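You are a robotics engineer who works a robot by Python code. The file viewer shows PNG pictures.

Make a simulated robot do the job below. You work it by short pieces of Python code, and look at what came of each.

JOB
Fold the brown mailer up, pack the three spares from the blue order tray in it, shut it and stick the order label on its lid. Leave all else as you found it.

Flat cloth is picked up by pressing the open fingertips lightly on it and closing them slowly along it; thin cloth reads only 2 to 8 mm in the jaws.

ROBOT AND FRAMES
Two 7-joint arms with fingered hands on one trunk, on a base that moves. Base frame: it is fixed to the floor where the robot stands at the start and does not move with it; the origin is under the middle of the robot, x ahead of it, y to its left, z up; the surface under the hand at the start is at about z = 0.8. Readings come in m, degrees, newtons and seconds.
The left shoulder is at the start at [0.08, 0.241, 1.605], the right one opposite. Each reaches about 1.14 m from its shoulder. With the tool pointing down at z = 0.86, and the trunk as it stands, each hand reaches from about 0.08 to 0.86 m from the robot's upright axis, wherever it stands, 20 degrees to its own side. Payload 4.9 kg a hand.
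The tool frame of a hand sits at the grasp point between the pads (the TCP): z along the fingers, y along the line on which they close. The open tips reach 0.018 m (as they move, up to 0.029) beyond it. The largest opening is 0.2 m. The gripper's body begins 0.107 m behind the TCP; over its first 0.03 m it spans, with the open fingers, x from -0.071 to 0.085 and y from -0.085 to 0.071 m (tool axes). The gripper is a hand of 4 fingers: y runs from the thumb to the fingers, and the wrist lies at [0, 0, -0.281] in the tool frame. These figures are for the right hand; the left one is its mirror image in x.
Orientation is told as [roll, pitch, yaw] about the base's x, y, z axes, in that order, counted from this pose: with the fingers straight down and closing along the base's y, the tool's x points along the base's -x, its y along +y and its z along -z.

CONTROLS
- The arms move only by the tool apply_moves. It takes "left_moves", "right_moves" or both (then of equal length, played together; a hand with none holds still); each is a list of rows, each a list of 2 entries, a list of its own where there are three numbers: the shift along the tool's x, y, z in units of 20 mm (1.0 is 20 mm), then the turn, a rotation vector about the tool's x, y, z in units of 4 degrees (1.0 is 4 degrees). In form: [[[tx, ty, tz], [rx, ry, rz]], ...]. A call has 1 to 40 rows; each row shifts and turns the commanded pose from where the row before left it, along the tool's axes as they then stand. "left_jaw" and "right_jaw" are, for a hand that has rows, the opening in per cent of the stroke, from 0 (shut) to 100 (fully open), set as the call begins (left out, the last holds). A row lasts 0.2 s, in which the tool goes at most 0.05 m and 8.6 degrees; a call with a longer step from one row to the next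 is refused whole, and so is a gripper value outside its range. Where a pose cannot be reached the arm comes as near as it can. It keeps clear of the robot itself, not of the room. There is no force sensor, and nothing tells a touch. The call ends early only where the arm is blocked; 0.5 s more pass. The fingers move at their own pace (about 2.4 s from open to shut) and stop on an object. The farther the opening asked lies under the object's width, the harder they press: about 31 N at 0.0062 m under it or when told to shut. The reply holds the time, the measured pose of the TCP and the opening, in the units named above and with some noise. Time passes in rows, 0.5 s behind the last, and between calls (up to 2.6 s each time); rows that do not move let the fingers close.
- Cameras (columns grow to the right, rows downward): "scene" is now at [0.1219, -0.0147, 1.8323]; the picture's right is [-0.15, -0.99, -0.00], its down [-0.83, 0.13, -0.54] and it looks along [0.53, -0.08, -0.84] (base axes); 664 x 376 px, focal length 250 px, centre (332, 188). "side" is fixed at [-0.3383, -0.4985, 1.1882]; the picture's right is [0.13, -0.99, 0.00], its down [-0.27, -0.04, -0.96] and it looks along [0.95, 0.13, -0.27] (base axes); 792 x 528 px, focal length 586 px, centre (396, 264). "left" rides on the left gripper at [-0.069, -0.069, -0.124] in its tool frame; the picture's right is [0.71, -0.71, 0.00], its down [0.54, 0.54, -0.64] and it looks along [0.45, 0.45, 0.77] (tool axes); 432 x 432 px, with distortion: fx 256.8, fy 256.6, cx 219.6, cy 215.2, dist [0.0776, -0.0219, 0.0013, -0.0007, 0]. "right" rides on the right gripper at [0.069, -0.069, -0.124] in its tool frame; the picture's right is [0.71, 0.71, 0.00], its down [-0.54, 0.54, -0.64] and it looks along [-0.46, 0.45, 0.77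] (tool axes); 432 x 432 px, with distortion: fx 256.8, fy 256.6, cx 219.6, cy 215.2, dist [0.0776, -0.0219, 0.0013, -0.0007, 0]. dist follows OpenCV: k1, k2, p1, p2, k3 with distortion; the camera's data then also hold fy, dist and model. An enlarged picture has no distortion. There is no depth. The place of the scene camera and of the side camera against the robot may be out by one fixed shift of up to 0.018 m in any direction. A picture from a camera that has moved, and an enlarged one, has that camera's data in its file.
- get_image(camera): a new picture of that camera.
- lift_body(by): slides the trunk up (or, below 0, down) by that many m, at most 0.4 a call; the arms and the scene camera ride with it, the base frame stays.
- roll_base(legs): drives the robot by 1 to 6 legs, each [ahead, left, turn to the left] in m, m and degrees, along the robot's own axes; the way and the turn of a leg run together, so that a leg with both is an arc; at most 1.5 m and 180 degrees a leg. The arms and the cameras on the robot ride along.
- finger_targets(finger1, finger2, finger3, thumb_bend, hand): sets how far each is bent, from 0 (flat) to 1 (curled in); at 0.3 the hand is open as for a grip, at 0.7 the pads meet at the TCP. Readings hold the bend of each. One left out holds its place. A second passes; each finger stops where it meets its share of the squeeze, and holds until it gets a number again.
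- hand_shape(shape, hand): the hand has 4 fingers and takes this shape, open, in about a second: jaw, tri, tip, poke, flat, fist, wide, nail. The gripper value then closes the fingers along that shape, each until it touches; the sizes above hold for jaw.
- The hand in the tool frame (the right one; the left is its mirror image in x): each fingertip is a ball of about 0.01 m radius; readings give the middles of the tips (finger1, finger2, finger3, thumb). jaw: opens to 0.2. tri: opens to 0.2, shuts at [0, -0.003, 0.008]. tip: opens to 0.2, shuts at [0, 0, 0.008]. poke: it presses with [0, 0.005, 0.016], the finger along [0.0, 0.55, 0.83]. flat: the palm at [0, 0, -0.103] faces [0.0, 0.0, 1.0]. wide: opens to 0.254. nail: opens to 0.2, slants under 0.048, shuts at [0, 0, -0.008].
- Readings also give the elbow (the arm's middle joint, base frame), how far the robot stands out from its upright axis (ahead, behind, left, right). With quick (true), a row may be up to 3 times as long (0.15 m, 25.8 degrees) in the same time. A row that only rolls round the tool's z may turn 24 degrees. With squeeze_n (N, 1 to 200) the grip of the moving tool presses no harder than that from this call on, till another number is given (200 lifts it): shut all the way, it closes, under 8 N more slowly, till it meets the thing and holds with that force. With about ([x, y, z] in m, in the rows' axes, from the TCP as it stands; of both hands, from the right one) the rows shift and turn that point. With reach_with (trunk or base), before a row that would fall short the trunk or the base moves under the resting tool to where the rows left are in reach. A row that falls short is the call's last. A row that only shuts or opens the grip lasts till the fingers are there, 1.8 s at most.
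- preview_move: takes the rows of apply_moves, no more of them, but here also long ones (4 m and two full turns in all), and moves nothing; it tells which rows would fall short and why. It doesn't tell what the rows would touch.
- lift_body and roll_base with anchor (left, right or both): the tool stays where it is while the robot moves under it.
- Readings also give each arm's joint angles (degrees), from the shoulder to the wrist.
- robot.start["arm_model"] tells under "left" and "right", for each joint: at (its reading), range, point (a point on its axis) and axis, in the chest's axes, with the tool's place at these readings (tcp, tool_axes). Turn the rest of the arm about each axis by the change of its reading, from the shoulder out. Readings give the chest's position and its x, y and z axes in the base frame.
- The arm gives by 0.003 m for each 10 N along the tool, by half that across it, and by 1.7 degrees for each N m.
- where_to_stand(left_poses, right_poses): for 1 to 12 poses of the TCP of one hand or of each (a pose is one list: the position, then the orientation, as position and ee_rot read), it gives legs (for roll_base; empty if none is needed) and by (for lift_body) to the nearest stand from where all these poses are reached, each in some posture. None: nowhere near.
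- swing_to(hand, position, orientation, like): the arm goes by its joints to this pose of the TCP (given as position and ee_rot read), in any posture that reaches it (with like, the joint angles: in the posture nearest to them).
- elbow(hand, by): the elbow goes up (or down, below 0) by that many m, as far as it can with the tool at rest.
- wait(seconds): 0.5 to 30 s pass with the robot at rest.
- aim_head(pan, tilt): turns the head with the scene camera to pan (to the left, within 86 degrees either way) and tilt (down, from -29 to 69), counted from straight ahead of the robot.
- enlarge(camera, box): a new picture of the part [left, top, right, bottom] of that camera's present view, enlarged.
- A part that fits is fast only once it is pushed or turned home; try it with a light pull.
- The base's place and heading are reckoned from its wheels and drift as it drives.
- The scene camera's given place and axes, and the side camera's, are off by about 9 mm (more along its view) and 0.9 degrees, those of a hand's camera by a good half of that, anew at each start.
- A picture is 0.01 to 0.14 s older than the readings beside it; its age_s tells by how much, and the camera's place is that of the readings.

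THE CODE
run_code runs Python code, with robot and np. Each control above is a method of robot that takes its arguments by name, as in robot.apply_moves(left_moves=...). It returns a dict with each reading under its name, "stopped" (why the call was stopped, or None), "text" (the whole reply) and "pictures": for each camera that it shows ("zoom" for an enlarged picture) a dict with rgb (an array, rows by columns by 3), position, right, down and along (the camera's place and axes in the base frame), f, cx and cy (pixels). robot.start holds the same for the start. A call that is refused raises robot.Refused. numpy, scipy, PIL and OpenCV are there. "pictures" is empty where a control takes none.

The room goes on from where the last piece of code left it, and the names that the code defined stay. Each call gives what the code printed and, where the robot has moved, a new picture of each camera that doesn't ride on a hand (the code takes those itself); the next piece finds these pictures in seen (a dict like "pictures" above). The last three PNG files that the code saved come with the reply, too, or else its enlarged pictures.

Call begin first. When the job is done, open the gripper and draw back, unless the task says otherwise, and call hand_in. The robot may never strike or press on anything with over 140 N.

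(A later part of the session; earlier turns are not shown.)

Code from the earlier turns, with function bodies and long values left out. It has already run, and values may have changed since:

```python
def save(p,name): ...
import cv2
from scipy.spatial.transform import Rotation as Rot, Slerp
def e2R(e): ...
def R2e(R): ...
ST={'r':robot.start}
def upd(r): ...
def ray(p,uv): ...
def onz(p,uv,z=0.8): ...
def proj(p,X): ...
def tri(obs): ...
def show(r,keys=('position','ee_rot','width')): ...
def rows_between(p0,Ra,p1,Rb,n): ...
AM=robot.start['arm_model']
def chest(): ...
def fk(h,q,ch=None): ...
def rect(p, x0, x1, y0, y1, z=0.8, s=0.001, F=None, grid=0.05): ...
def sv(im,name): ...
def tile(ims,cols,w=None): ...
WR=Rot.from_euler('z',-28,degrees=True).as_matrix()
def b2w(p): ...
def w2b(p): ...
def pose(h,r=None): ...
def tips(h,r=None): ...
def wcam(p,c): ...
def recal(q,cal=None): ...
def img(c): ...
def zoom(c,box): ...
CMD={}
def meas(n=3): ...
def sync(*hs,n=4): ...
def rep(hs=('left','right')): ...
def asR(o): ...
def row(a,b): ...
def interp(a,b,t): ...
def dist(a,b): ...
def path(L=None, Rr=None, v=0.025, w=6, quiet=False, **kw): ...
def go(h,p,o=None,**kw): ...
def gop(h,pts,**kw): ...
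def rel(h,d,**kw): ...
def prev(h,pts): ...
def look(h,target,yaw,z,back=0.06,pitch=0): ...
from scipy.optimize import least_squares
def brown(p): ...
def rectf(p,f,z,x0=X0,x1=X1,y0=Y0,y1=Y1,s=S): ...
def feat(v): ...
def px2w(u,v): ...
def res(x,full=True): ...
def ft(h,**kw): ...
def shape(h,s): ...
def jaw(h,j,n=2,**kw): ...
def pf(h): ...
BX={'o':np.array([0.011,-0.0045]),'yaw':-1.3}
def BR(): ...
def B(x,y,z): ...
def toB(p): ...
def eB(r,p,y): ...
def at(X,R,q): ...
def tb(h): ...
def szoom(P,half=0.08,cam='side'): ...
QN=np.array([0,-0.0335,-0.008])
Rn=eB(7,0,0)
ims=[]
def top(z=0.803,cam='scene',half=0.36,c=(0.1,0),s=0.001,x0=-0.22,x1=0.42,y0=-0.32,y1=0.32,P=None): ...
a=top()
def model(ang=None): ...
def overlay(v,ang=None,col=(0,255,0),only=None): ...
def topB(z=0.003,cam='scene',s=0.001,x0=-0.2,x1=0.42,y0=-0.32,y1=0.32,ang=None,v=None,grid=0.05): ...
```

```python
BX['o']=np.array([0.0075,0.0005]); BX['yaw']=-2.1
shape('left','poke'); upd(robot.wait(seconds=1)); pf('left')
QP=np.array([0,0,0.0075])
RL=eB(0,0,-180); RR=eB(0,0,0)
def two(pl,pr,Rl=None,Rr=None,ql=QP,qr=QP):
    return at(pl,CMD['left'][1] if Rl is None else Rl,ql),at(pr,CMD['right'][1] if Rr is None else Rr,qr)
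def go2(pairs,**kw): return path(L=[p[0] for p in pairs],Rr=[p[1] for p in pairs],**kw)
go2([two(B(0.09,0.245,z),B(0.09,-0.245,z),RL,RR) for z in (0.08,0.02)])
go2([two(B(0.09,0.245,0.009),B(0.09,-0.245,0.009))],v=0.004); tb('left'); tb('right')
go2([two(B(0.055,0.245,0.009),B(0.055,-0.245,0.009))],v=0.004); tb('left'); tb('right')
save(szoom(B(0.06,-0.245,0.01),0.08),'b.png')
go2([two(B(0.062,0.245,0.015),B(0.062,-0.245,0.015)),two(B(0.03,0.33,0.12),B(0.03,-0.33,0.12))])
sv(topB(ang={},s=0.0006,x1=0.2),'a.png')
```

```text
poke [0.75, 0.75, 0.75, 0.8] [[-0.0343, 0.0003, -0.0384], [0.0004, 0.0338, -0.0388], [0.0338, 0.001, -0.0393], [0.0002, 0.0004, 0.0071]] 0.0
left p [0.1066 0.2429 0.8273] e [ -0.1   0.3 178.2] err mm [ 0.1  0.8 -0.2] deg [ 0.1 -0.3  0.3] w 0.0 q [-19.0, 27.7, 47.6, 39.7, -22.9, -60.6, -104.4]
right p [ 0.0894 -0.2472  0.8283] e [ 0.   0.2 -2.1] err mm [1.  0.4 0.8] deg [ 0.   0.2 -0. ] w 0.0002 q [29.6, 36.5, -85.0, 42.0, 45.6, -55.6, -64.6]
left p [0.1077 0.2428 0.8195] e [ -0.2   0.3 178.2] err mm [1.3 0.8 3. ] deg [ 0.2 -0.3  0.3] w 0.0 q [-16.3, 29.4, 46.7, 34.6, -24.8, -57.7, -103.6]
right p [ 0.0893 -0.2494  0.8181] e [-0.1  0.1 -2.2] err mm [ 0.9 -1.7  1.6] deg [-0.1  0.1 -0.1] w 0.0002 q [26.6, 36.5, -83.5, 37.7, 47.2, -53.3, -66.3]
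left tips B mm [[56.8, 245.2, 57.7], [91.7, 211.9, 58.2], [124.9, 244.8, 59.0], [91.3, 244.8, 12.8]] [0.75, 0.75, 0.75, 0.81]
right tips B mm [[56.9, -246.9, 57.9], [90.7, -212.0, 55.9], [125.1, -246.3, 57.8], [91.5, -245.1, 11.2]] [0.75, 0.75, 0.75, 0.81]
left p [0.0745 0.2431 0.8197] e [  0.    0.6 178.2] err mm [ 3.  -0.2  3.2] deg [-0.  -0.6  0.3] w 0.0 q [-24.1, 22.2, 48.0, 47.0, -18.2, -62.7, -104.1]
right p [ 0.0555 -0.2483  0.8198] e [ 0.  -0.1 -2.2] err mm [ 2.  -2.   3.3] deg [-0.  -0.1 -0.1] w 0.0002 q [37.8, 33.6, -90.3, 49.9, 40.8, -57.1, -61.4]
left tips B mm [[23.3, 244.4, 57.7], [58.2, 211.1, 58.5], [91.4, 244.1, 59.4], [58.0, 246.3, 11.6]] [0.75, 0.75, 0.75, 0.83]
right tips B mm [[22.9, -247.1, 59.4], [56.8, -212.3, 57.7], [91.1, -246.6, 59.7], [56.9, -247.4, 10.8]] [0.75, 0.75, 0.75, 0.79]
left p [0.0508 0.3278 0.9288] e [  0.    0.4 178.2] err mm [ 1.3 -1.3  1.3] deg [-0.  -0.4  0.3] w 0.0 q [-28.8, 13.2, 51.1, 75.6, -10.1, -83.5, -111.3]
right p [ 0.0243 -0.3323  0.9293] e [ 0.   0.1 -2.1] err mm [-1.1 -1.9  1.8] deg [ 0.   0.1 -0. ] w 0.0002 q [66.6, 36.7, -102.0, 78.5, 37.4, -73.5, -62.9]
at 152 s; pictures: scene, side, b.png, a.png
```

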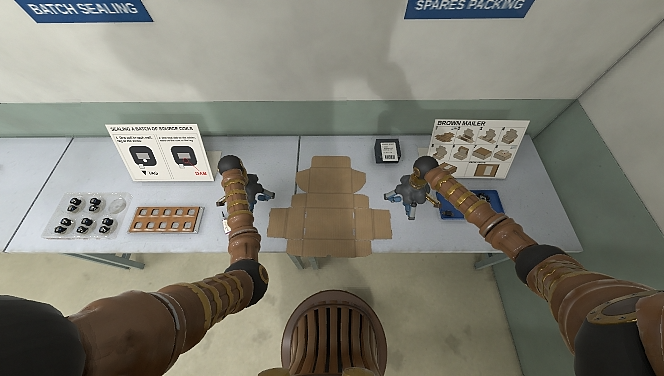

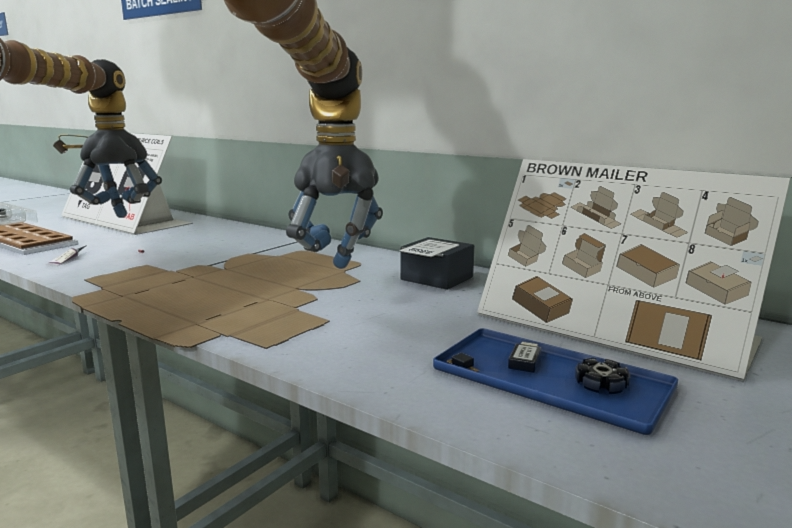

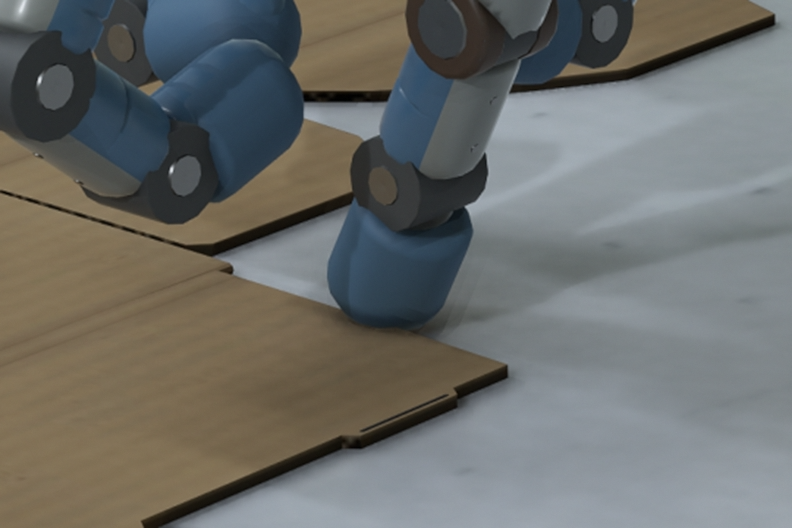

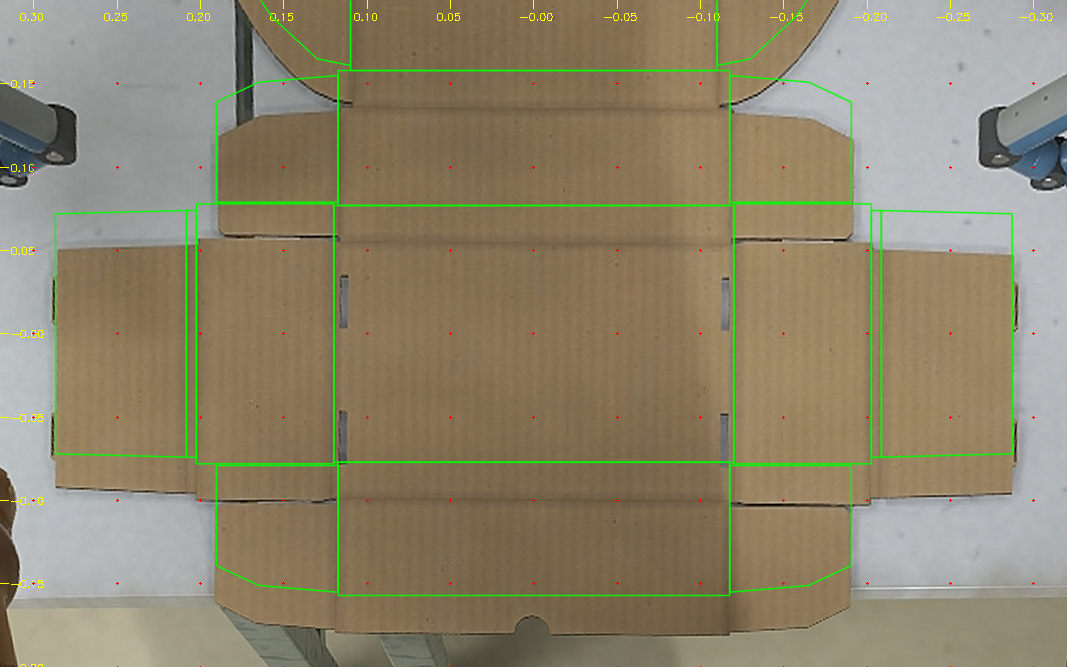

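```python
BX['o']=np.array([0.0075-0.0225,0.0015]); BX['yaw']=-2.45
BT=np.array([0,0.1,0.2,0.3,0.4,0.5,0.6,0.7,0.8,0.9,1.0])
BRr=np.array([0.1455,0.139,0.1266,0.11,0.085,0.06,0.036,0.01,-0.0093,-0.0215,-0.0254])
BZ=np.array([-0.013,-0.010,-0.001,0.008,0.008,0.008,0.008,0.008,-0.0095,-0.035,-0.057])
BG=np.array([-20,-17,-12,-3,10,22,30,38,70,100,135.])
def fj(b):
    if b=='poke': return np.array([(0.059,-0.108),(0.031,-0.051),(0.011,-0.014),(0,0.0075)])
    if b=='curl': return np.array([(0.059,-0.108),(0.090,-0.054),(0.058,-0.028),(0.034,-0.038)])
    if b=='nail': r,z,g=0.033,-0.008,75
    else: r,z,g=np.interp(b,BT,BRr),np.interp(b,BT,BZ),np.interp(b,BT,BG)
    t=np.array([r,z]); j3=t-0.024*np.array([-np.sin(np.radians(g)),np.cos(np.radians(g))]); b0=np.array([0.059,-0.108])
    d=j3-b0; D=min(np.linalg.norm(d),0.1049); u=d/np.linalg.norm(d); a=(0.063**2-0.042**2+D*D)/(2*D); hh=np.sqrt(max(0.063**2-a*a,0))
    return np.array([b0,b0+a*u+hh*np.array([u[1],-u[0]]),j3,t])
POKE=['curl','curl','curl','poke']
def jb(j): return float(np.interp(0.01+j/1000.,BRr[::-1],BT[::-1]))
def hand(h,bends):
    sx=1 if h=='right' else -1; S=[]; N=[]
    for k,(d,b) in enumerate(zip([(sx,0),(0,1),(-sx,0),(0,-1)],bends)):
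        J=fj(b); P=np.c_[np.outer(J[:,0],d),J[:,1]]; nm=['f1','f2','f3','th'][k]
        for i in range(3):
            for t in np.linspace(0,1,(7,5,3)[i],endpoint=False): S.append(np.r_[P[i]+(P[i+1]-P[i])*t,0.0115]); N.append(nm+'_%d'%i)
        S.append(np.r_[P[3],0.01]); N.append(nm+'_tip')
    for a in np.arange(0,360,30):
        rr=0.05 if a%90==0 else 0.04
        for zz in (-0.128,-0.148): S.append([rr*np.cos(np.radians(a)),rr*np.sin(np.radians(a)),zz,0.024]); N.append('palm')
    S.append([0,0,-0.135,0.03]); N.append('palm')
    for zz in (-0.18,-0.21,-0.24): S.append([0,0,zz,0.037]); N.append('wrist')
    S.append([0,0,-0.281,0.05]); N.append('wrist')
    S.append([0.074*sx,-0.074,-0.13,0.022]); N.append('cam'); S.append([0.05*sx,-0.05,-0.14,0.01]); N.append('cam')
    return np.array(S),N
def place(H,ps):
    S,N=H; return np.c_[toB(S[:,:3]@ps[1].T+ps[0]),S[:,3]],N
def pdist(X,poly):
    n=np.cross(poly[1]-poly[0],poly[2]-poly[1]); n/=np.linalg.norm(n); h=(X-poly[0])@n; Xp=X-np.outer(h,n)
    ins=np.ones(len(X),bool); de=np.full(len(X),9.)
    for i in range(len(poly)):
        a,b=poly[i],poly[(i+1)%len(poly)]; e=b-a
        ins&=np.cross(e,Xp-a)@n>=0
        t=np.clip((X-a)@e/(e@e),0,1); de=np.minimum(de,np.linalg.norm(X-a-np.outer(t,e),axis=1))
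    return np.where(ins,np.abs(h),de)
def clear(HP,ang,lim=0.004,table=True):
    S,N=HP; out={}
    items=[(n,pdist(S[:,:3],p)-S[:,3]-0.0015) for n,p in model(ang).items()]
    if table: items.append(('table',np.where(S[:,0]>TEDGE(),S[:,2],np.hypot(S[:,0]-TEDGE(),np.maximum(S[:,2],0)))-S[:,3]))
    for n,d in items:
        for i in np.where(d<lim)[0]:
            k=N[i]+'/'+n; out[k]=min(out.get(k,99),round(d[i]*1000))
    return out
def TEDGE(): return -0.150-BX['o'][0]
def hh(A,Bb):
    d=np.linalg.norm(A[0][:,None,:3]-Bb[0][None,:,:3],axis=2)-A[0][:,3,None]-Bb[0][None,:,3]; i,j=np.unravel_index(d.argmin(),d.shape); return round(d.min()*1000),A[1][i],Bb[1][j]
def draw(hands,ang,s=0.0012,W=520):
    out=[]
    for ax,(a,b,sa,sb,ca,cb) in (('top',(1,0,-1,-1,0,0.03)),('front',(1,2,-1,-1,0,0.22)),('fromRight',(0,2,1,-1,0.03,0.22))):
        im=np.full((W,W,3),255,'uint8'); f=lambda P:np.c_[W/2+sa*(P[:,a]-ca)/s,W/2+sb*(P[:,b]-cb)/s]
        for (S,N),col in zip(hands,((200,60,60),(60,60,220))):
            for uv,r in zip(f(S),S[:,3]): cv2.circle(im,(int(uv[0]),int(uv[1])),int(r/s),col,1,cv2.LINE_AA)
        for n,p in model(ang).items(): cv2.polylines(im,[np.round(f(p)).astype('int32')],True,(120,80,0),1,cv2.LINE_AA)
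        cv2.putText(im,ax,(5,15),0,0.5,(0,0,0)); out.append(im)
    return tile(out,3)
def tilt(yaw,deg,toward):
    # hand yawed, then leaned so that the wrist moves toward direction 'toward' (deg in B)
    t=np.radians(toward); return BR()@Rot.from_rotvec(np.radians(deg)*np.array([-np.sin(t),np.cos(t),0])).as_matrix()@e2R([0,0,yaw])
def frontpt(th,rho,y,off=0.0115):
    t=np.radians(th); return B(-0.077-rho*np.cos(t)-off*np.sin(t),y,0.0015+rho*np.sin(t)-off*np.cos(t))
HL=hand('left',[jb(10)]*4); HR=hand('right',POKE)
pl=at(B(0.02,0.06,0.013),tilt(-135,15,60),[0,0,0.008]); Rf=tilt(-90,35,180)
for th in (0,30,60,90,120,135):
    pr=at(frontpt(th,0.071,-0.04),Rf,QP); print(th,clear(place(HR,pr),{'front':th}),clear(place(HL,pl),{'front':th}),hh(place(HL,pl),place(HR,pr)))
sv(draw([place(HL,pl),place(HR,pr)],{'front':th}),'a.png')
prev('right',[(B(-0.15,-0.2,0.15),Rf),at(frontpt(0,0.1,-0.04,0.016),Rf,QP),pr])
```

```text
0 {'th_2/front': -6, 'th_tip/front': 0, 'th_tip/table': 3} {'f2_tip/floor': 1, 'f3_2/floor': -1, 'f3_tip/floor': -5, 'th_2/floor': 3, 'th_tip/floor': -1, 'f3_2/table': 2, 'f3_tip/table': -2, 'th_tip/table': 2} (97, 'f1_1', 'f2_1')
30 {'th_2/front': -1, 'th_tip/front': 0} {'f2_tip/floor': 1, 'f3_2/floor': -1, 'f3_tip/floor': -5, 'th_2/floor': 3, 'th_tip/floor': -1, 'f3_2/table': 2, 'f3_tip/table': -2, 'th_tip/table': 2} (102, 'f1_1', 'f2_1')
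60 {'th_2/front': 3, 'th_tip/front': 0} {'f2_tip/floor': 1, 'f3_2/floor': -1, 'f3_tip/floor': -5, 'th_2/floor': 3, 'th_tip/floor': -1, 'f3_2/table': 2, 'f3_tip/table': -2, 'th_tip/table': 2} (80, 'cam', 'f1_1')
90 {'th_tip/front': 0} {'f2_tip/floor': 1, 'f3_2/floor': -1, 'f3_tip/floor': -5, 'th_2/floor': 3, 'th_tip/floor': -1, 'f3_2/table': 2, 'f3_tip/table': -2, 'th_tip/table': 2} (47, 'cam', 'f1_1')
120 {'th_tip/front': 0} {'f2_tip/floor': 1, 'f3_2/floor': -1, 'f3_tip/floor': -5, 'th_2/floor': 3, 'th_tip/floor': -1, 'f3_2/table': 2, 'f3_tip/table': -2, 'th_tip/table': 2} (29, 'cam', 'f1_1')
135 {'th_tip/front': 0} {'f2_tip/floor': 1, 'f3_2/floor': -1, 'f3_tip/floor': -5, 'th_2/floor': 3, 'th_tip/floor': -1, 'f1_1/front': 0, 'th_0/front': 0, 'th_1/front': -7, 'th_0/eFL': 2, 'th_1/eFL': -5, 'f3_2/table': 2, 'f3_tip/table': -2, 'th_tip/table': 2} (22, 'f1_1', 'f1_2')
right hand would fall short: row 3 (row 3: the arm would meet the other arm; short by 0.05 m and 0.0 degrees; another posture of the arm reaches the last pose; with reach_with the robot looks for a place from which the rows are in reach)
right fingertips at the last pose, as now bent (base frame): [[0.623, 0.037, 0.898], [0.631, -0.008, 0.918], [0.589, -0.022, 0.899], [0.629, -0.006, 0.86]]
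at 152 s; pictures: scene, side, a.png
```

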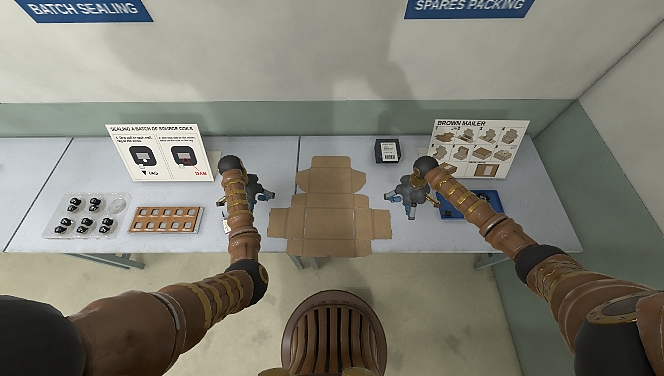

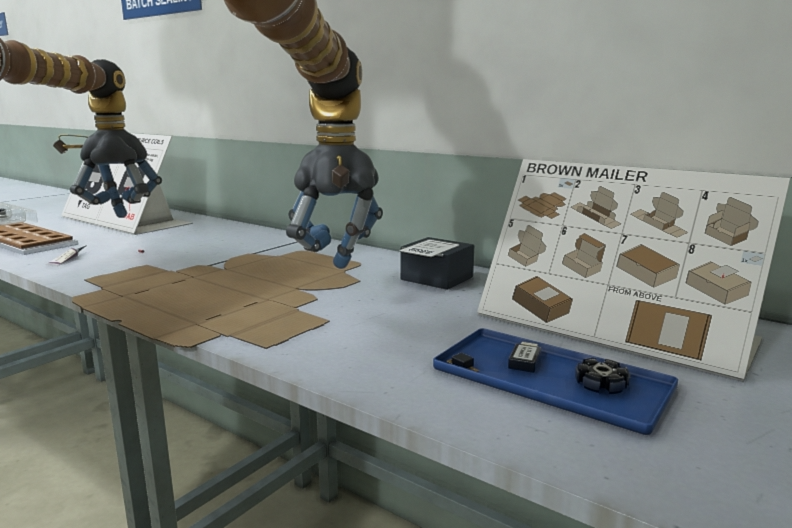

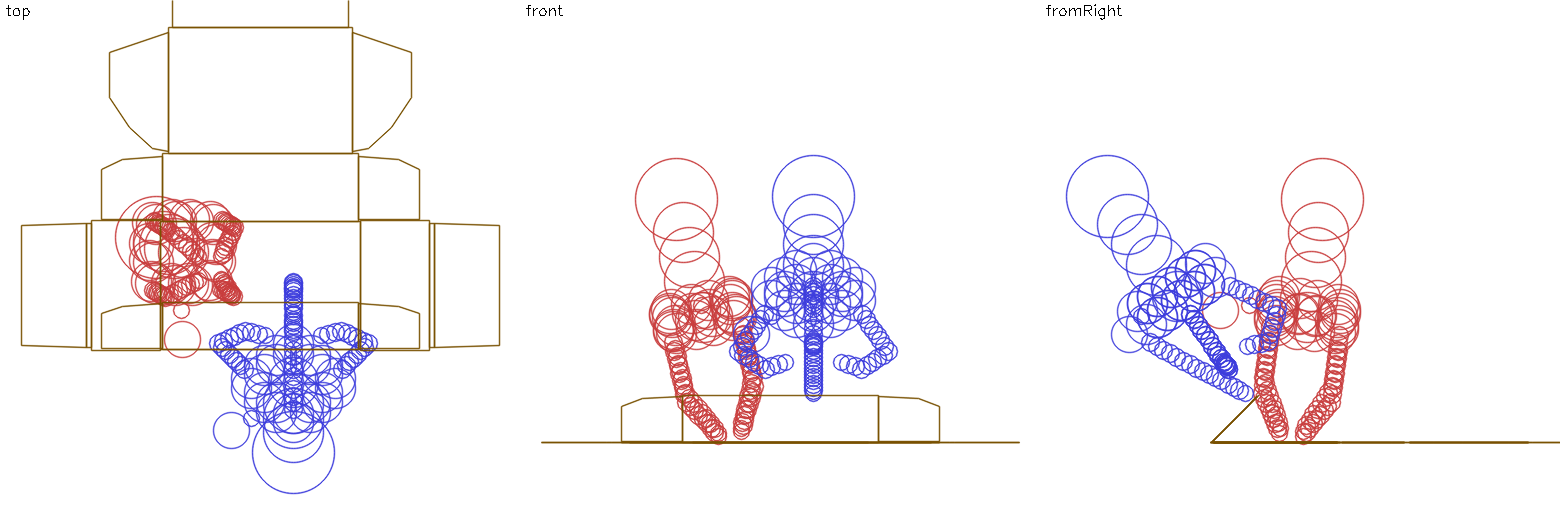

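```python
def fkw(h,q):
    p,R,pts=fk(h,q); return b2w(p),WR.T@R,[b2w(x) for x in pts]
def ik(h,ps,q0=None,el=None,wq=0.0005):
    q0=np.array(ST['r'][h+'_joint angles'] if q0 is None else q0,float); rg=np.array(AM[h]['range'],float)
    def f(q):
        p,R,pts=fkw(h,q); o=[(p-ps[0])*100,Rot.from_matrix(R@ps[1].T).as_rotvec()*30,(q-q0)*wq]
        if el is not None: o.append((pts[3]-el)*0.3)
        return np.concatenate(o)
    s=least_squares(f,np.clip(q0,rg[:,0]+3,rg[:,1]-3),bounds=(rg[:,0]+2,rg[:,1]-2))
    p,R,pts=fkw(h,s.x); return s.x,dist((p,R),ps),pts[3]
def elb(): 
    for h in ('left','right'): print(h,'elbow W',b2w(ST['r'][h+'_elbow']).round(3))
elb(); print('chest',b2w(ST['r']['chest position']))
for Rf_ in (tilt(-90,35,180),tilt(-90,20,180),tilt(-70,35,200),tilt(-90,50,180)):
    for th in (0,130):
        q,e,E=ik('right',at(frontpt(th,0.071,-0.04),Rf_,QP),el=np.array([-0.45,-0.5,1.3])); print(q.round(0),np.round(e,3),E)
    prev('right',[(B(-0.15,-0.2,0.15),Rf_),at(frontpt(0,0.1,-0.04,0.016),Rf_,QP),at(frontpt(60,0.071,-0.04),Rf_,QP),at(frontpt(130,0.071,-0.04),Rf_,QP)])
```

```text
left elbow W [-0.34   0.199  1.299]
right elbow W [-0.343 -0.472  1.358]
chest [-0.5468 -0.0042  1.7249]
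[  58.   20. -145.   71.  -28.  -58.  106.] [0. 0.] [-0.3938 -0.3359  1.2932]
[  70.   19. -135.   81.  -24.  -57.   81.] [0. 0.] [-0.4129 -0.3438  1.2916]
right hand would fall short: row 4 (row 4: the arm would meet the other arm; short by 0.063 m and 0.0 degrees; another posture of the arm reaches the last pose; with reach_with the robot looks for a place from which the rows are in reach)
right fingertips at the last pose, as now bent (base frame): [[0.619, 0.039, 0.902], [0.627, -0.005, 0.921], [0.584, -0.019, 0.902], [0.625, -0.004, 0.863]]
[  72.   17. -141.   76.  -10.  -56.   78.] [0. 0.] [-0.4221 -0.3359  1.2887]
[  63.   17. -120.   82.   -3.  -63.   62.] [0. 0.] [-0.3949 -0.332   1.2922]
every row is in reach
right fingertips at the last pose, as now bent (base frame): [[0.628, 0.034, 0.908], [0.639, -0.012, 0.919], [0.594, -0.025, 0.908], [0.625, -0.004, 0.863]]
[  42.   30. -145.   73.  -23.  -50.  104.] [0.012 1.533] [-0.3198 -0.3588  1.3199]
[  81.   22. -141.   84.  -16.  -42.   56.] [0. 0.] [-0.4322 -0.3781  1.2985]
every row is in reach
right fingertips at the last pose, as now bent (base frame): [[0.604, 0.035, 0.902], [0.627, -0.004, 0.921], [0.592, -0.032, 0.902], [0.625, -0.004, 0.863]]
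[  48.   16. -145.   60.  -45.  -65.  126.] [0. 0.] [-0.3993 -0.2974  1.2858]
[  66.   18. -141.   74.  -46.  -57.  104.] [0. 0.] [-0.4107 -0.3368  1.2904]
every row is in reach
right fingertips at the last pose, as now bent (base frame): [[0.611, 0.044, 0.894], [0.614, 0.003, 0.92], [0.577, -0.015, 0.894], [0.625, -0.004, 0.863]]
at 152 s; pictures: scene, side
```

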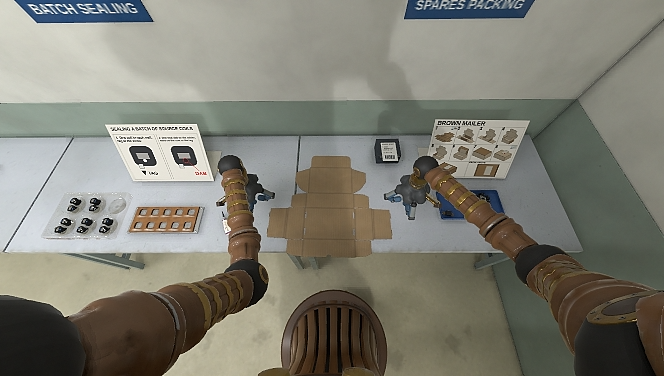

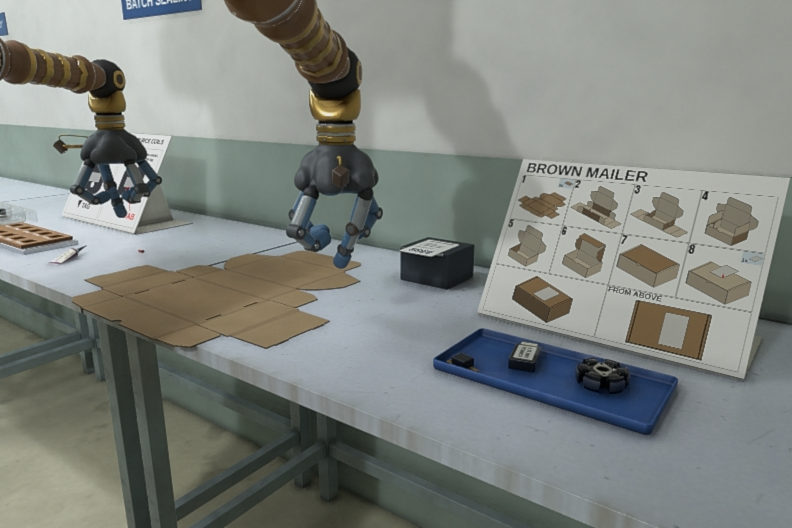

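```python
_path=path
def plan(P,v,w):
    n=len(next(iter(P.values()))); cur={h:CMD[h] for h in P}; seq={h:[] for h in P}
    for i in range(n):
        tg={h:(np.array(P[h][i][0],float),cur[h][1] if P[h][i][1] is None else asR(P[h][i][1])) for h in P}
        k=max(1,*[int(np.ceil(max(dist(cur[h],tg[h])[0]/v,dist(cur[h],tg[h])[1]/w)-1e-6)) for h in P])
        for h in P:
            seq[h]+=[interp(cur[h],tg[h],(j+1)/k) for j in range(k)]; cur[h]=tg[h]
    return seq
def path(L=None,Rr=None,v=0.025,w=6,quiet=False,check=True,**kw):
    P={h:x for h,x in (('left',L),('right',Rr)) if x is not None}
    seq=plan(P,v,w); N=len(next(iter(seq.values())))
    for s in range(0,N,40):
        args={}
        for h in P:
            ps=[CMD[h]]+seq[h][s:s+40]; args[h+'_moves']=[row(ps[i],ps[i+1]) for i in range(len(ps)-1)]
        if check:
            t=robot.preview_move(**args)['text']
            if 'fall short' in t: print(t); raise RuntimeError('preview: chunk %d of %d rows'%(s,N))
        if s==0: args.update(kw)
        r=upd(robot.apply_moves(**args))
        for h in P: CMD[h]=seq[h][min(s+40,N)-1]
        if r['stopped']:
            print(r['text']); sync(*P,n=1); raise RuntimeError('stopped: '+str(r['stopped']))
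    if not quiet: rep(tuple(P))
    return r
shape('left','jaw'); jaw('left',4,10)
QJ=np.array([0,0,0.008])
Rl=eB(0,0,-225); Rf=tilt(-75,45,195)
HL=hand('left',[jb(4)]*4); pl=at(B(0.03,0.07,0.013),Rl,QJ)
for th in (0,60,90,120,130):
    pr=at(frontpt(th,0.072,-0.045),Rf,QP); print(th,clear(place(HR,pr),{'front':th}),clear(place(HL,pl),{'front':th},lim=-0.001),hh(place(HL,pl),place(HR,pr)))
gop('left',[at(B(0.03,0.07,0.08),Rl,QJ),at(B(0.03,0.07,0.02),Rl,QJ)]); go('left',*at(B(0.03,0.07,0.009),Rl,QJ),v=0.004)
gop('right',[(B(-0.17,-0.2,0.13),Rf),at(B(-0.19,-0.045,0.05),Rf,QP),at(B(-0.185,-0.045,-0.018),Rf,QP),at(B(-0.152,-0.045,-0.016),Rf,QP)]); tb('right'); elb()
save(szoom(B(-0.15,-0.045,0.0),0.1),'a.png')
```

```text
0 {'f3_2/front': 1, 'th_2/front': -4, 'th_tip/front': 0, 'th_tip/table': 4} {} (115, 'f2_0', 'f2_1')
60 {'th_2/front': 4, 'th_tip/front': 0} {} (88, 'palm', 'f2_1')
90 {'th_tip/front': 0} {} (63, 'palm', 'f2_1')
120 {'th_tip/front': 0} {} (44, 'palm', 'f2_1')
130 {'th_tip/front': 0} {} (40, 'palm', 'f2_1')
left p [0.0215 0.0704 0.8279] e [ -0.1   0.2 132.5] err mm [ 3.5  0.3 -0.1] deg [-0.1 -0.2 -0. ] w 0.0072 q [-42.9, 15.3, 37.6, 55.3, -10.0, -67.4, -126.4]
left p [0.0215 0.0688 0.8222] e [ -0.4   0.2 132.5] err mm [ 3.6 -1.4  5.2] deg [ 0.1 -0.4 -0. ] w 0.0078 q [-42.1, 16.2, 37.4, 53.2, -10.7, -66.0, -126.4]
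right p [-0.1759 -0.0377  0.7885] e [ 44.9  -0.5 -77.9] err mm [-1.9  0.4 -0.8] deg [-0.5 -0.  -0.5] w 0.0002 q [81.5, -42.3, -18.3, 67.0, 63.6, -36.4, -137.9]
right tips B mm [[-195.0, -19.9, 16.1], [-161.4, -45.9, 39.8], [-177.5, -85.8, 17.3], [-153.3, -44.0, -17.0]] [0.75, 0.75, 0.75, 0.8]
left elbow W [-0.334  0.143  1.306]
right elbow W [-0.5    0.025  1.368]
at 173 s; pictures: scene, side, a.png
```

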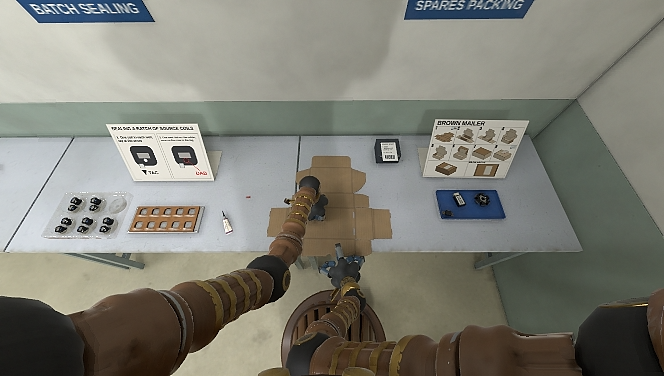

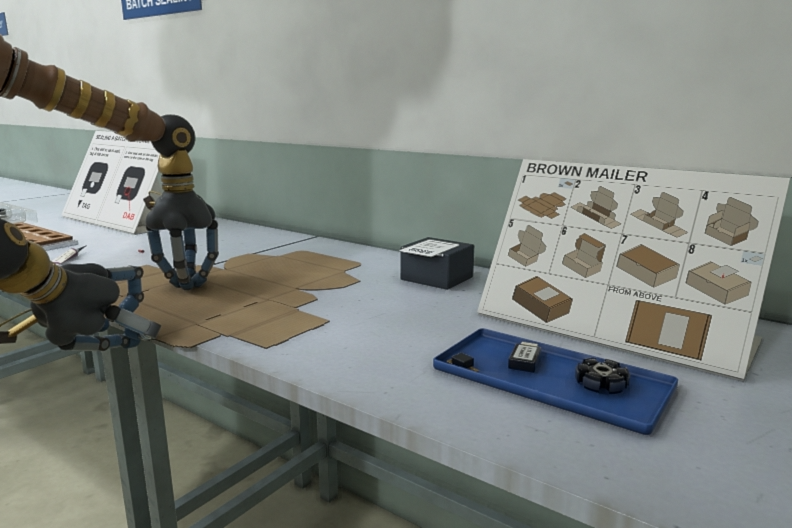

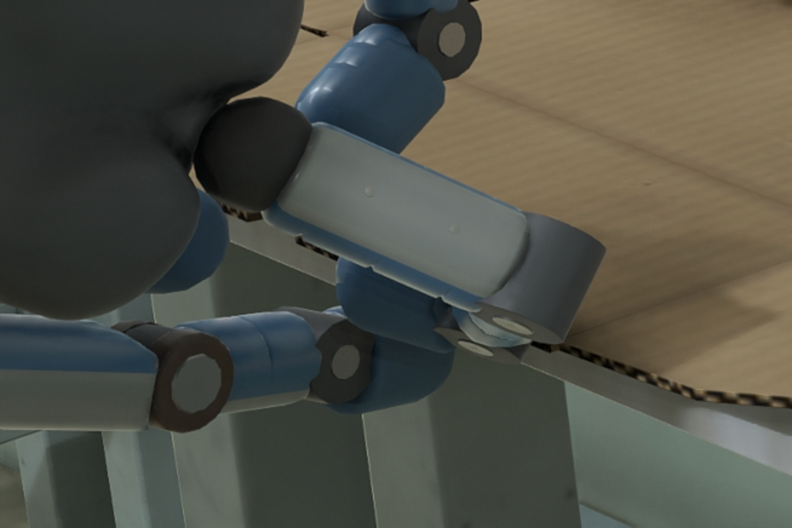

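```python
def arc(fn,a0,a1,step=6): 
    n=max(1,int(np.ceil(abs(a1-a0)/step))); return [fn(a) for a in np.linspace(a0,a1,n+1)[1:]]
ff=lambda a: at(frontpt(a,0.072,-0.045),Rf,QP)
gop('right',[ff(0)]+arc(ff,0,45),v=0.008); 
ims=[overlay(szoom(B(-0.1,-0.05,0.04),0.2),{'front':45})]
gop('right',arc(ff,45,90),v=0.008); elb()
ims.append(overlay(szoom(B(-0.1,-0.05,0.04),0.2),{'front':90}))
gop('right',arc(ff,90,20),v=0.008)
v=szoom(B(-0.1,-0.05,0.04),0.2); ims.append(overlay(v,{'front':45}))
sv(tile(ims,2),'a.png')
```

```text
right p [-0.1556 -0.0403  0.8491] e [ 45.   -0.2 -77.5] err mm [ 2.4 -1.5 -0.5] deg [-0.2 -0.  -0. ] w 0.0002 q [81.6, -49.4, -19.3, 81.2, 51.8, -39.5, -125.9]
right p [-0.1111 -0.0414  0.8788] e [ 45.   -0.2 -77.5] err mm [-0.6 -0.6 -0. ] deg [-0.2 -0.  -0. ] w 0.0002 q [85.4, -51.5, -23.6, 85.6, 43.6, -40.2, -119.5]
left elbow W [-0.334  0.147  1.305]
right elbow W [-0.483  0.081  1.417]
right p [-0.171  -0.0382  0.8232] e [ 45.   -0.2 -77.4] err mm [-0.4  0.   2.6] deg [-0.2 -0.   0. ] w 0.0002 q [80.0, -46.2, -18.3, 75.3, 57.8, -38.0, -130.7]
at 180 s; pictures: scene, side, a.png
```

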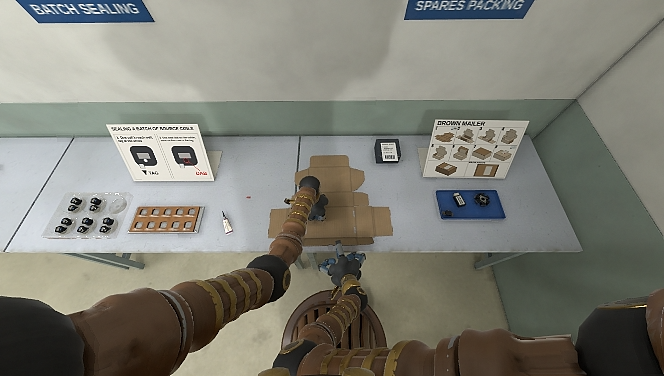

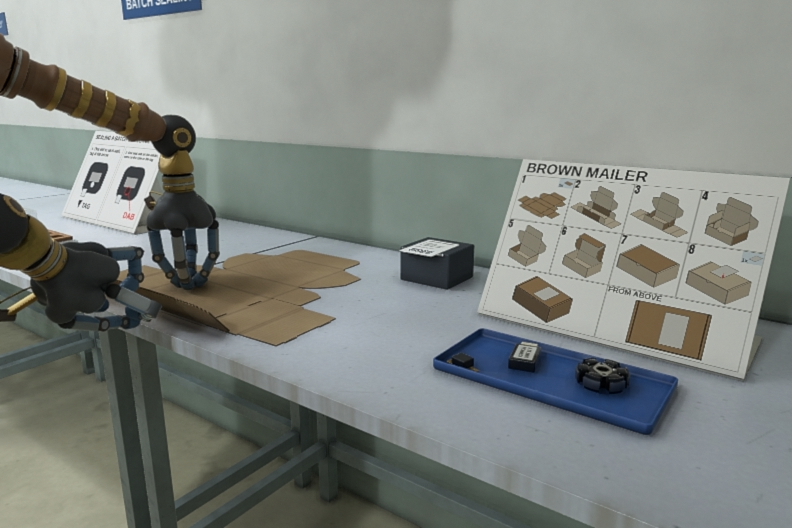

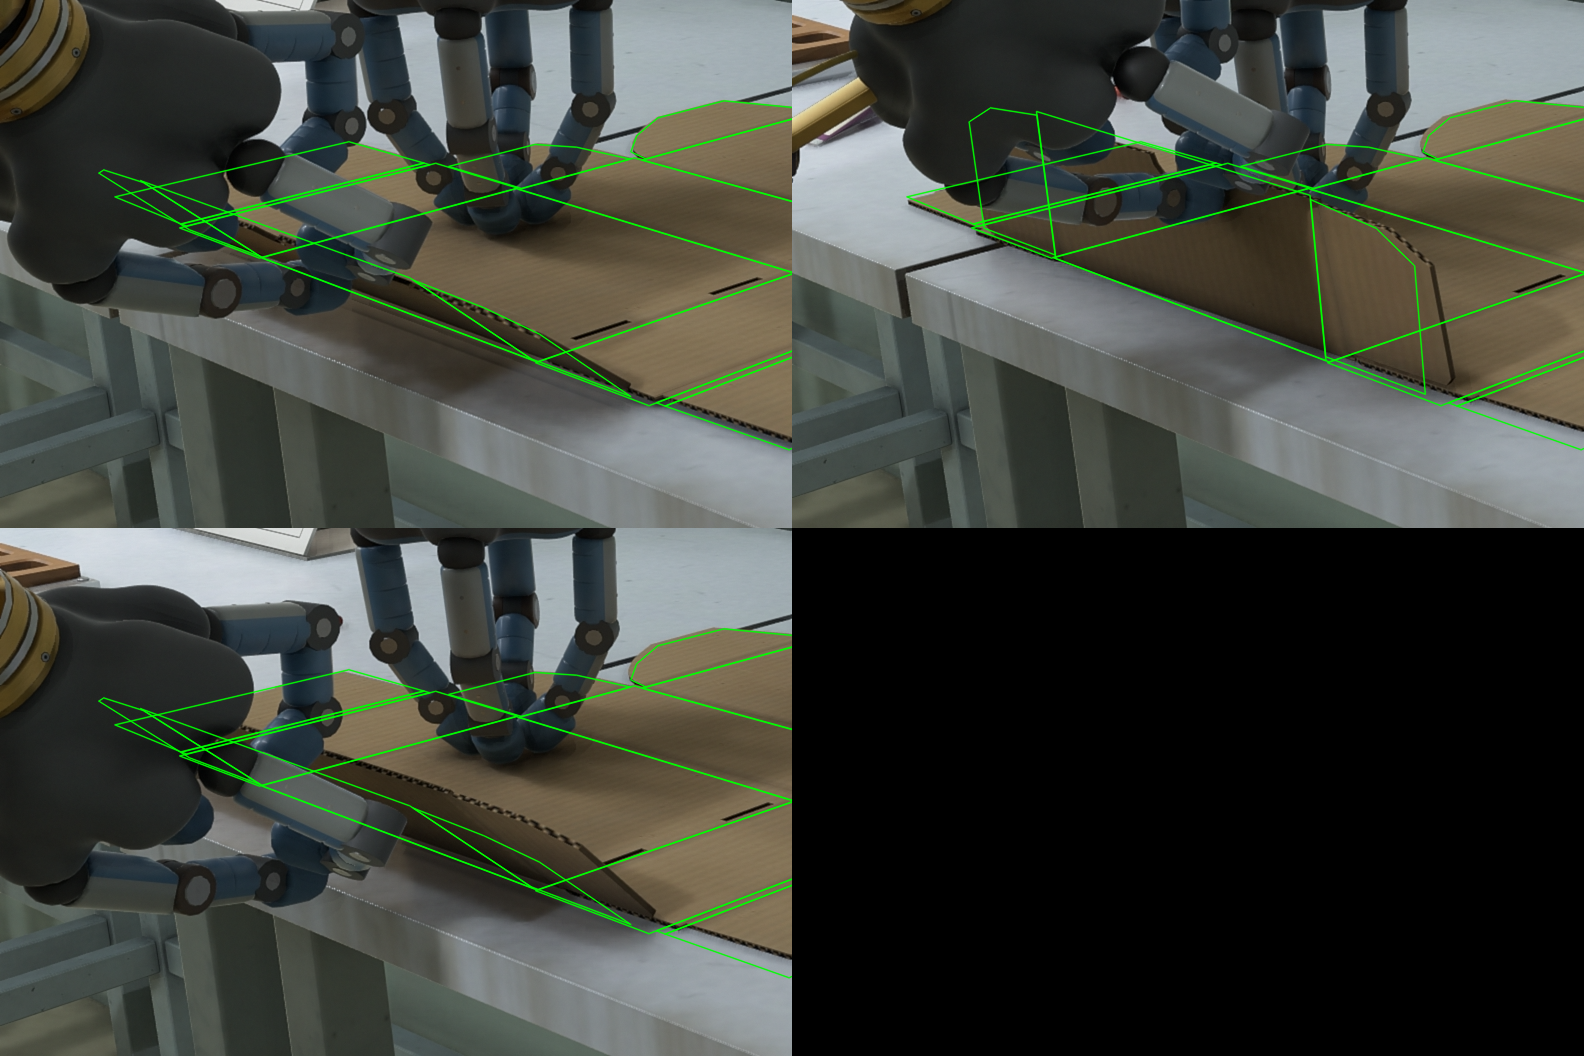

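```python
gop('right',[at(B(-0.2,-0.05,0.03),Rf,QP),at(B(-0.2,-0.12,0.12),Rf,QP),(B(-0.1,-0.33,0.15),eB(0,0,-30))]); elb()
ANG={'front':55}
def fitm(obs,keys,pose_=True,ang=None):
    # obs: (view, panel, vertex, (u,v))
    ang=ANG if ang is None else ang
    x0=np.r_[BX['o']*1000,BX['yaw'],[ang.get(k,0) for k in keys]]
    def f(x):
        if pose_: BX['o']=x[:2]/1000; BX['yaw']=x[2]
        M=model({**ang,**dict(zip(keys,x[3:]))})
        return np.r_[np.concatenate([proj(v,B(*M[p][i]))[0]-np.array(uv) for v,p,i,uv in obs]),(x-x0)*0.003]
    s=least_squares(f,x0); r=f(s.x); ang.update({k:round(float(a),1) for k,a in zip(keys,s.x[3:])})
    print(BX,ang,'res px',r[:2*len(obs)].round(0))
v1=szoom(B(-0.0,-0.13,0.03),0.2); sv(overlay(v1,ANG,only=['floor']),'a.png')
sv(topB(ang=ANG),'b.png')
```

```text
t: 182.4
left_position: [0.7455, 0.0513, 0.8231]
left_ee_rot: [-0.1, 0.1, 104.4]
left_width: 0.0079
left_shape: jaw
left_bend: [0.66, 0.67, 0.69, 0.69]
left_fingertips: [[-0.017, -0.0011, 0.0105], [-0.0029, 0.0176, 0.0085], [0.0141, -0.0005, 0.0082], [-0.0008, -0.0143, 0.0088]]
left_joint angles: [-41.8, 16.7, 37.3, 52.9, -10.9, -66.4, -126.5]
left_elbow: [0.4671, 0.2877, 1.3073]
right_position: [0.4493, 0.0219, 0.9091]
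right_ee_rot: [44.6, -0.1, -105.5]
right_width: 0.0002
right_shape: poke
right_bend: [0.75, 0.75, 0.75, 0.81]
right_fingertips: [[0.0341, -0.0003, -0.0397], [0.0003, 0.0346, -0.0379], [-0.0356, 0.0003, -0.0386], [0.0001, -0.0004, 0.0078]]
right_joint angles: [76.2, -54.3, -10.2, 97.7, 49.8, -50.6, -119.2]
right_elbow: [0.2503, 0.3359, 1.4306]
right joints allow a turn about the tool's z of: [20.0, 0.0]
trunk travel left (down, up): [-0.743, 0.097]
robot x, y, heading: [0.2019, 0.2649, -28.8]
stands out: [0.648, 0.3, 0.353, 0.342]
chest position: [0.2069, 0.2593, 1.7258]
chest axes: [[0.8744, -0.4851, -0.002], [0.4851, 0.8744, -0.0007], [0.0021, -0.0003, 1.0]]
head pan, tilt: [0.0, 62.0]
stopped in row 9 (right hand): the arm was blocked (arm near the robot's body); the commanded pose is now the measured one
Traceback (most recent call last):
  File "code29", line 2, in <module>
    gop('right',[at(B(-0.2,-0.05,0.03),Rf,QP),at(B(-0.2,-0.12,0.12),Rf,QP),(B(-0.1,-0.33,0.15),eB(0,0,-30))]); elb()
    ~~~^^^^^^^^^^^^^^^^^^^^^^^^^^^^^^^^^^^^^^^^^^^^^^^^^^^^^^^^^^^^^^^^^^^^^^^^^^^^^^^^^^^^^^^^^^^^^^^^^^^^^^
  File "code10", line 72, in gop
    return path(**{('L' if h=='left' else 'Rr'):pts},**kw)
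  File "code27", line 25, in path
    print(r['text']); sync(*P,n=1); raise RuntimeError('stopped: '+str(r['stopped']))
                                    ^^^^^^^^^^^^^^^^^^^^^^^^^^^^^^^^^^^^^^^^^^^^^^^^^
RuntimeError: stopped: stopped in row 9 (right hand): the arm was blocked (arm near the robot's body); the commanded pose is now the measured one
at 183 s; pictures: scene, side
```

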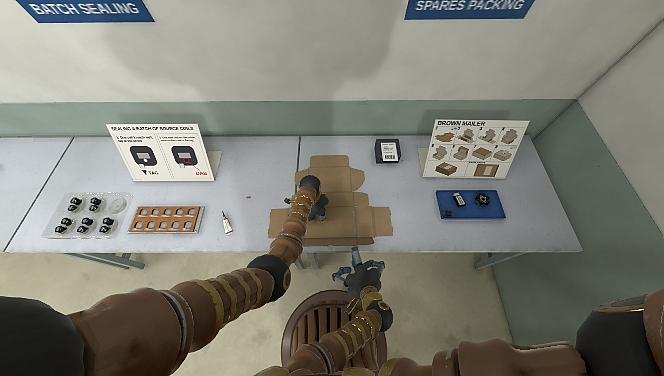

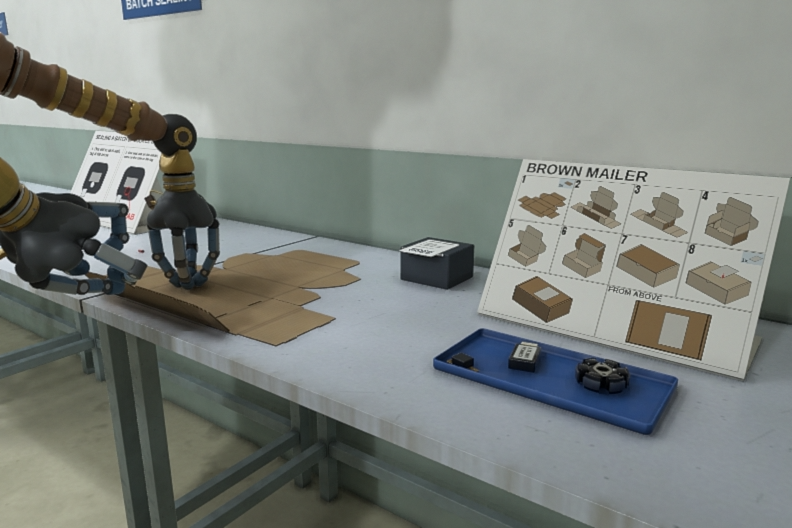

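```python
def swing(h,ps,q0=None,el=None):
    sx=-1 if h=='right' else 1
    if q0 is None: q0=[70,35,-105,80,35,-70,-60] if h=='right' else [-70,35,105,80,-35,-70,-60]
    q,e,E=ik(h,ps,q0=q0,el=el); print('ik',q.round(0),np.round(e,3),E.round(2))
    r=upd(robot.swing_to(hand=h,position=[float(a) for a in w2b(ps[0])],orientation=[float(a) for a in R2e(WR@ps[1])],like=[float(a) for a in q]))
    CMD[h]=(np.array(ps[0]),ps[1])
    if r['stopped']: print(r['text']); sync(h,n=1)
    rep((h,)); elb()
swing('right',(B(-0.16,-0.3,0.17),eB(0,0,-30)))
```

```text
ik [ 101.   42. -138.  110.   27.  -78.  -20.] [0. 0.] [-0.51 -0.52  1.37]
t: 183.6
left_position: [0.7453, 0.051, 0.8228]
left_ee_rot: [-0.1, 0.2, 104.4]
left_width: 0.0087
left_shape: jaw
left_bend: [0.68, 0.68, 0.69, 0.68]
left_fingertips: [[-0.0142, -0.0003, 0.0076], [0.0006, 0.0139, 0.0085], [0.0141, -0.0005, 0.0082], [0.0003, -0.0129, 0.0081]]
left_joint angles: [-41.9, 16.6, 37.2, 53.0, -10.9, -66.3, -126.4]
left_elbow: [0.4655, 0.29, 1.3049]
right_position: [0.4494, 0.0215, 0.909]
right_ee_rot: [44.6, -0.1, -105.5]
right_width: 0.0002
right_shape: poke
right_bend: [0.75, 0.75, 0.75, 0.81]
right_fingertips: [[0.0341, -0.0003, -0.0397], [0.0003, 0.0346, -0.0379], [-0.0356, 0.0003, -0.0386], [0.0001, -0.0004, 0.0078]]
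right_joint angles: [76.2, -54.3, -10.3, 97.7, 49.8, -50.6, -119.2]
right_elbow: [0.2535, 0.3347, 1.4316]
trunk travel left (down, up): [-0.743, 0.097]
robot x, y, heading: [0.2019, 0.2649, -28.8]
stands out: [0.648, 0.3, 0.352, 0.342]
chest position: [0.2071, 0.2589, 1.7259]
chest axes: [[0.8743, -0.4853, -0.0022], [0.4853, 0.8743, -0.0006], [0.0022, -0.0006, 1.0]]
head pan, tilt: [0.0, 62.0]
stopped (right hand): the arm was blocked (arm near the robot's body); the commanded pose is now the measured one
right p [-0.2231 -0.0973  0.909 ] e [ 44.6  -0.1 -77.5] err mm [0. 0. 0.] deg [ 0.  0. -0.] w 0.0002 q [76.2, -54.3, -10.3, 97.7, 49.9, -50.6, -119.3]
left elbow W [-0.335  0.147  1.305]
right elbow W [-0.545  0.086  1.432]
at 184 s; pictures: scene, side
```

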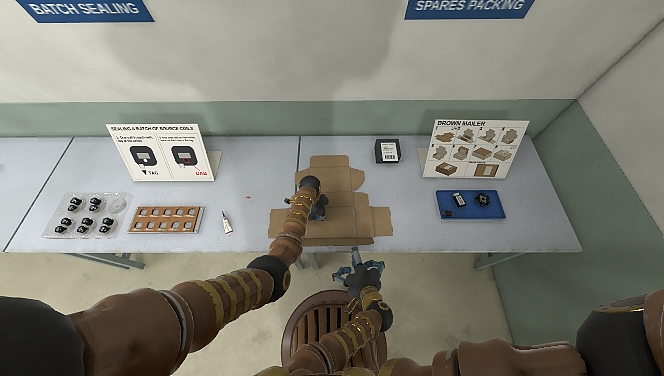

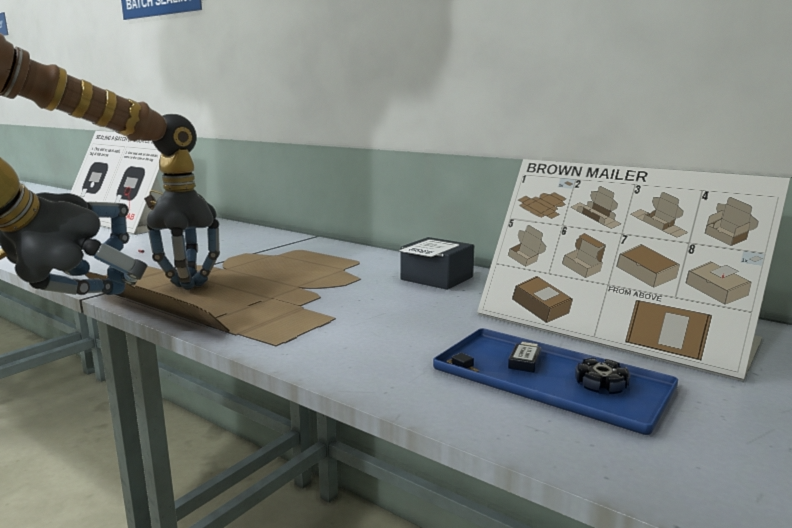

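```python
go('right',CMD['right'][0]+[0.02,-0.0,0.0],tilt(-75,30,195),v=0.01,w=3); elb()
go('right',CMD['right'][0]+[0.0,-0.03,0.02],tilt(-70,10,195),v=0.01,w=3); elb()
```

```text
right hand would fall short: row 5 (row 5: the arm would meet the other arm; short by 0.004 m and 3.0 degrees; another posture of the arm reaches the last pose; with reach_with the robot looks for a place from which the rows are in reach)
right fingertips at the last pose, as now bent (base frame): [[0.457, 0.05, 0.943], [0.478, 0.009, 0.96], [0.439, -0.016, 0.943], [0.471, 0.011, 0.902]]
Traceback (most recent call last):
  File "code31", line 2, in <module>
    go('right',CMD['right'][0]+[0.02,-0.0,0.0],tilt(-75,30,195),v=0.01,w=3); elb()
    ~~^^^^^^^^^^^^^^^^^^^^^^^^^^^^^^^^^^^^^^^^^^^^^^^^^^^^^^^^^^^^^^^^^^^^^
  File "code10", line 69, in go
    return path(**{('L' if h=='left' else 'Rr'):[(p,o)]},**kw)
  File "code27", line 20, in path
    if 'fall short' in t: print(t); raise RuntimeError('preview: chunk %d of %d rows'%(s,N))
                                    ^^^^^^^^^^^^^^^^^^^^^^^^^^^^^^^^^^^^^^^^^^^^^^^^^^^^^^^^
RuntimeError: preview: chunk 0 of 5 rows
at 184 s; pictures: scene, side
```

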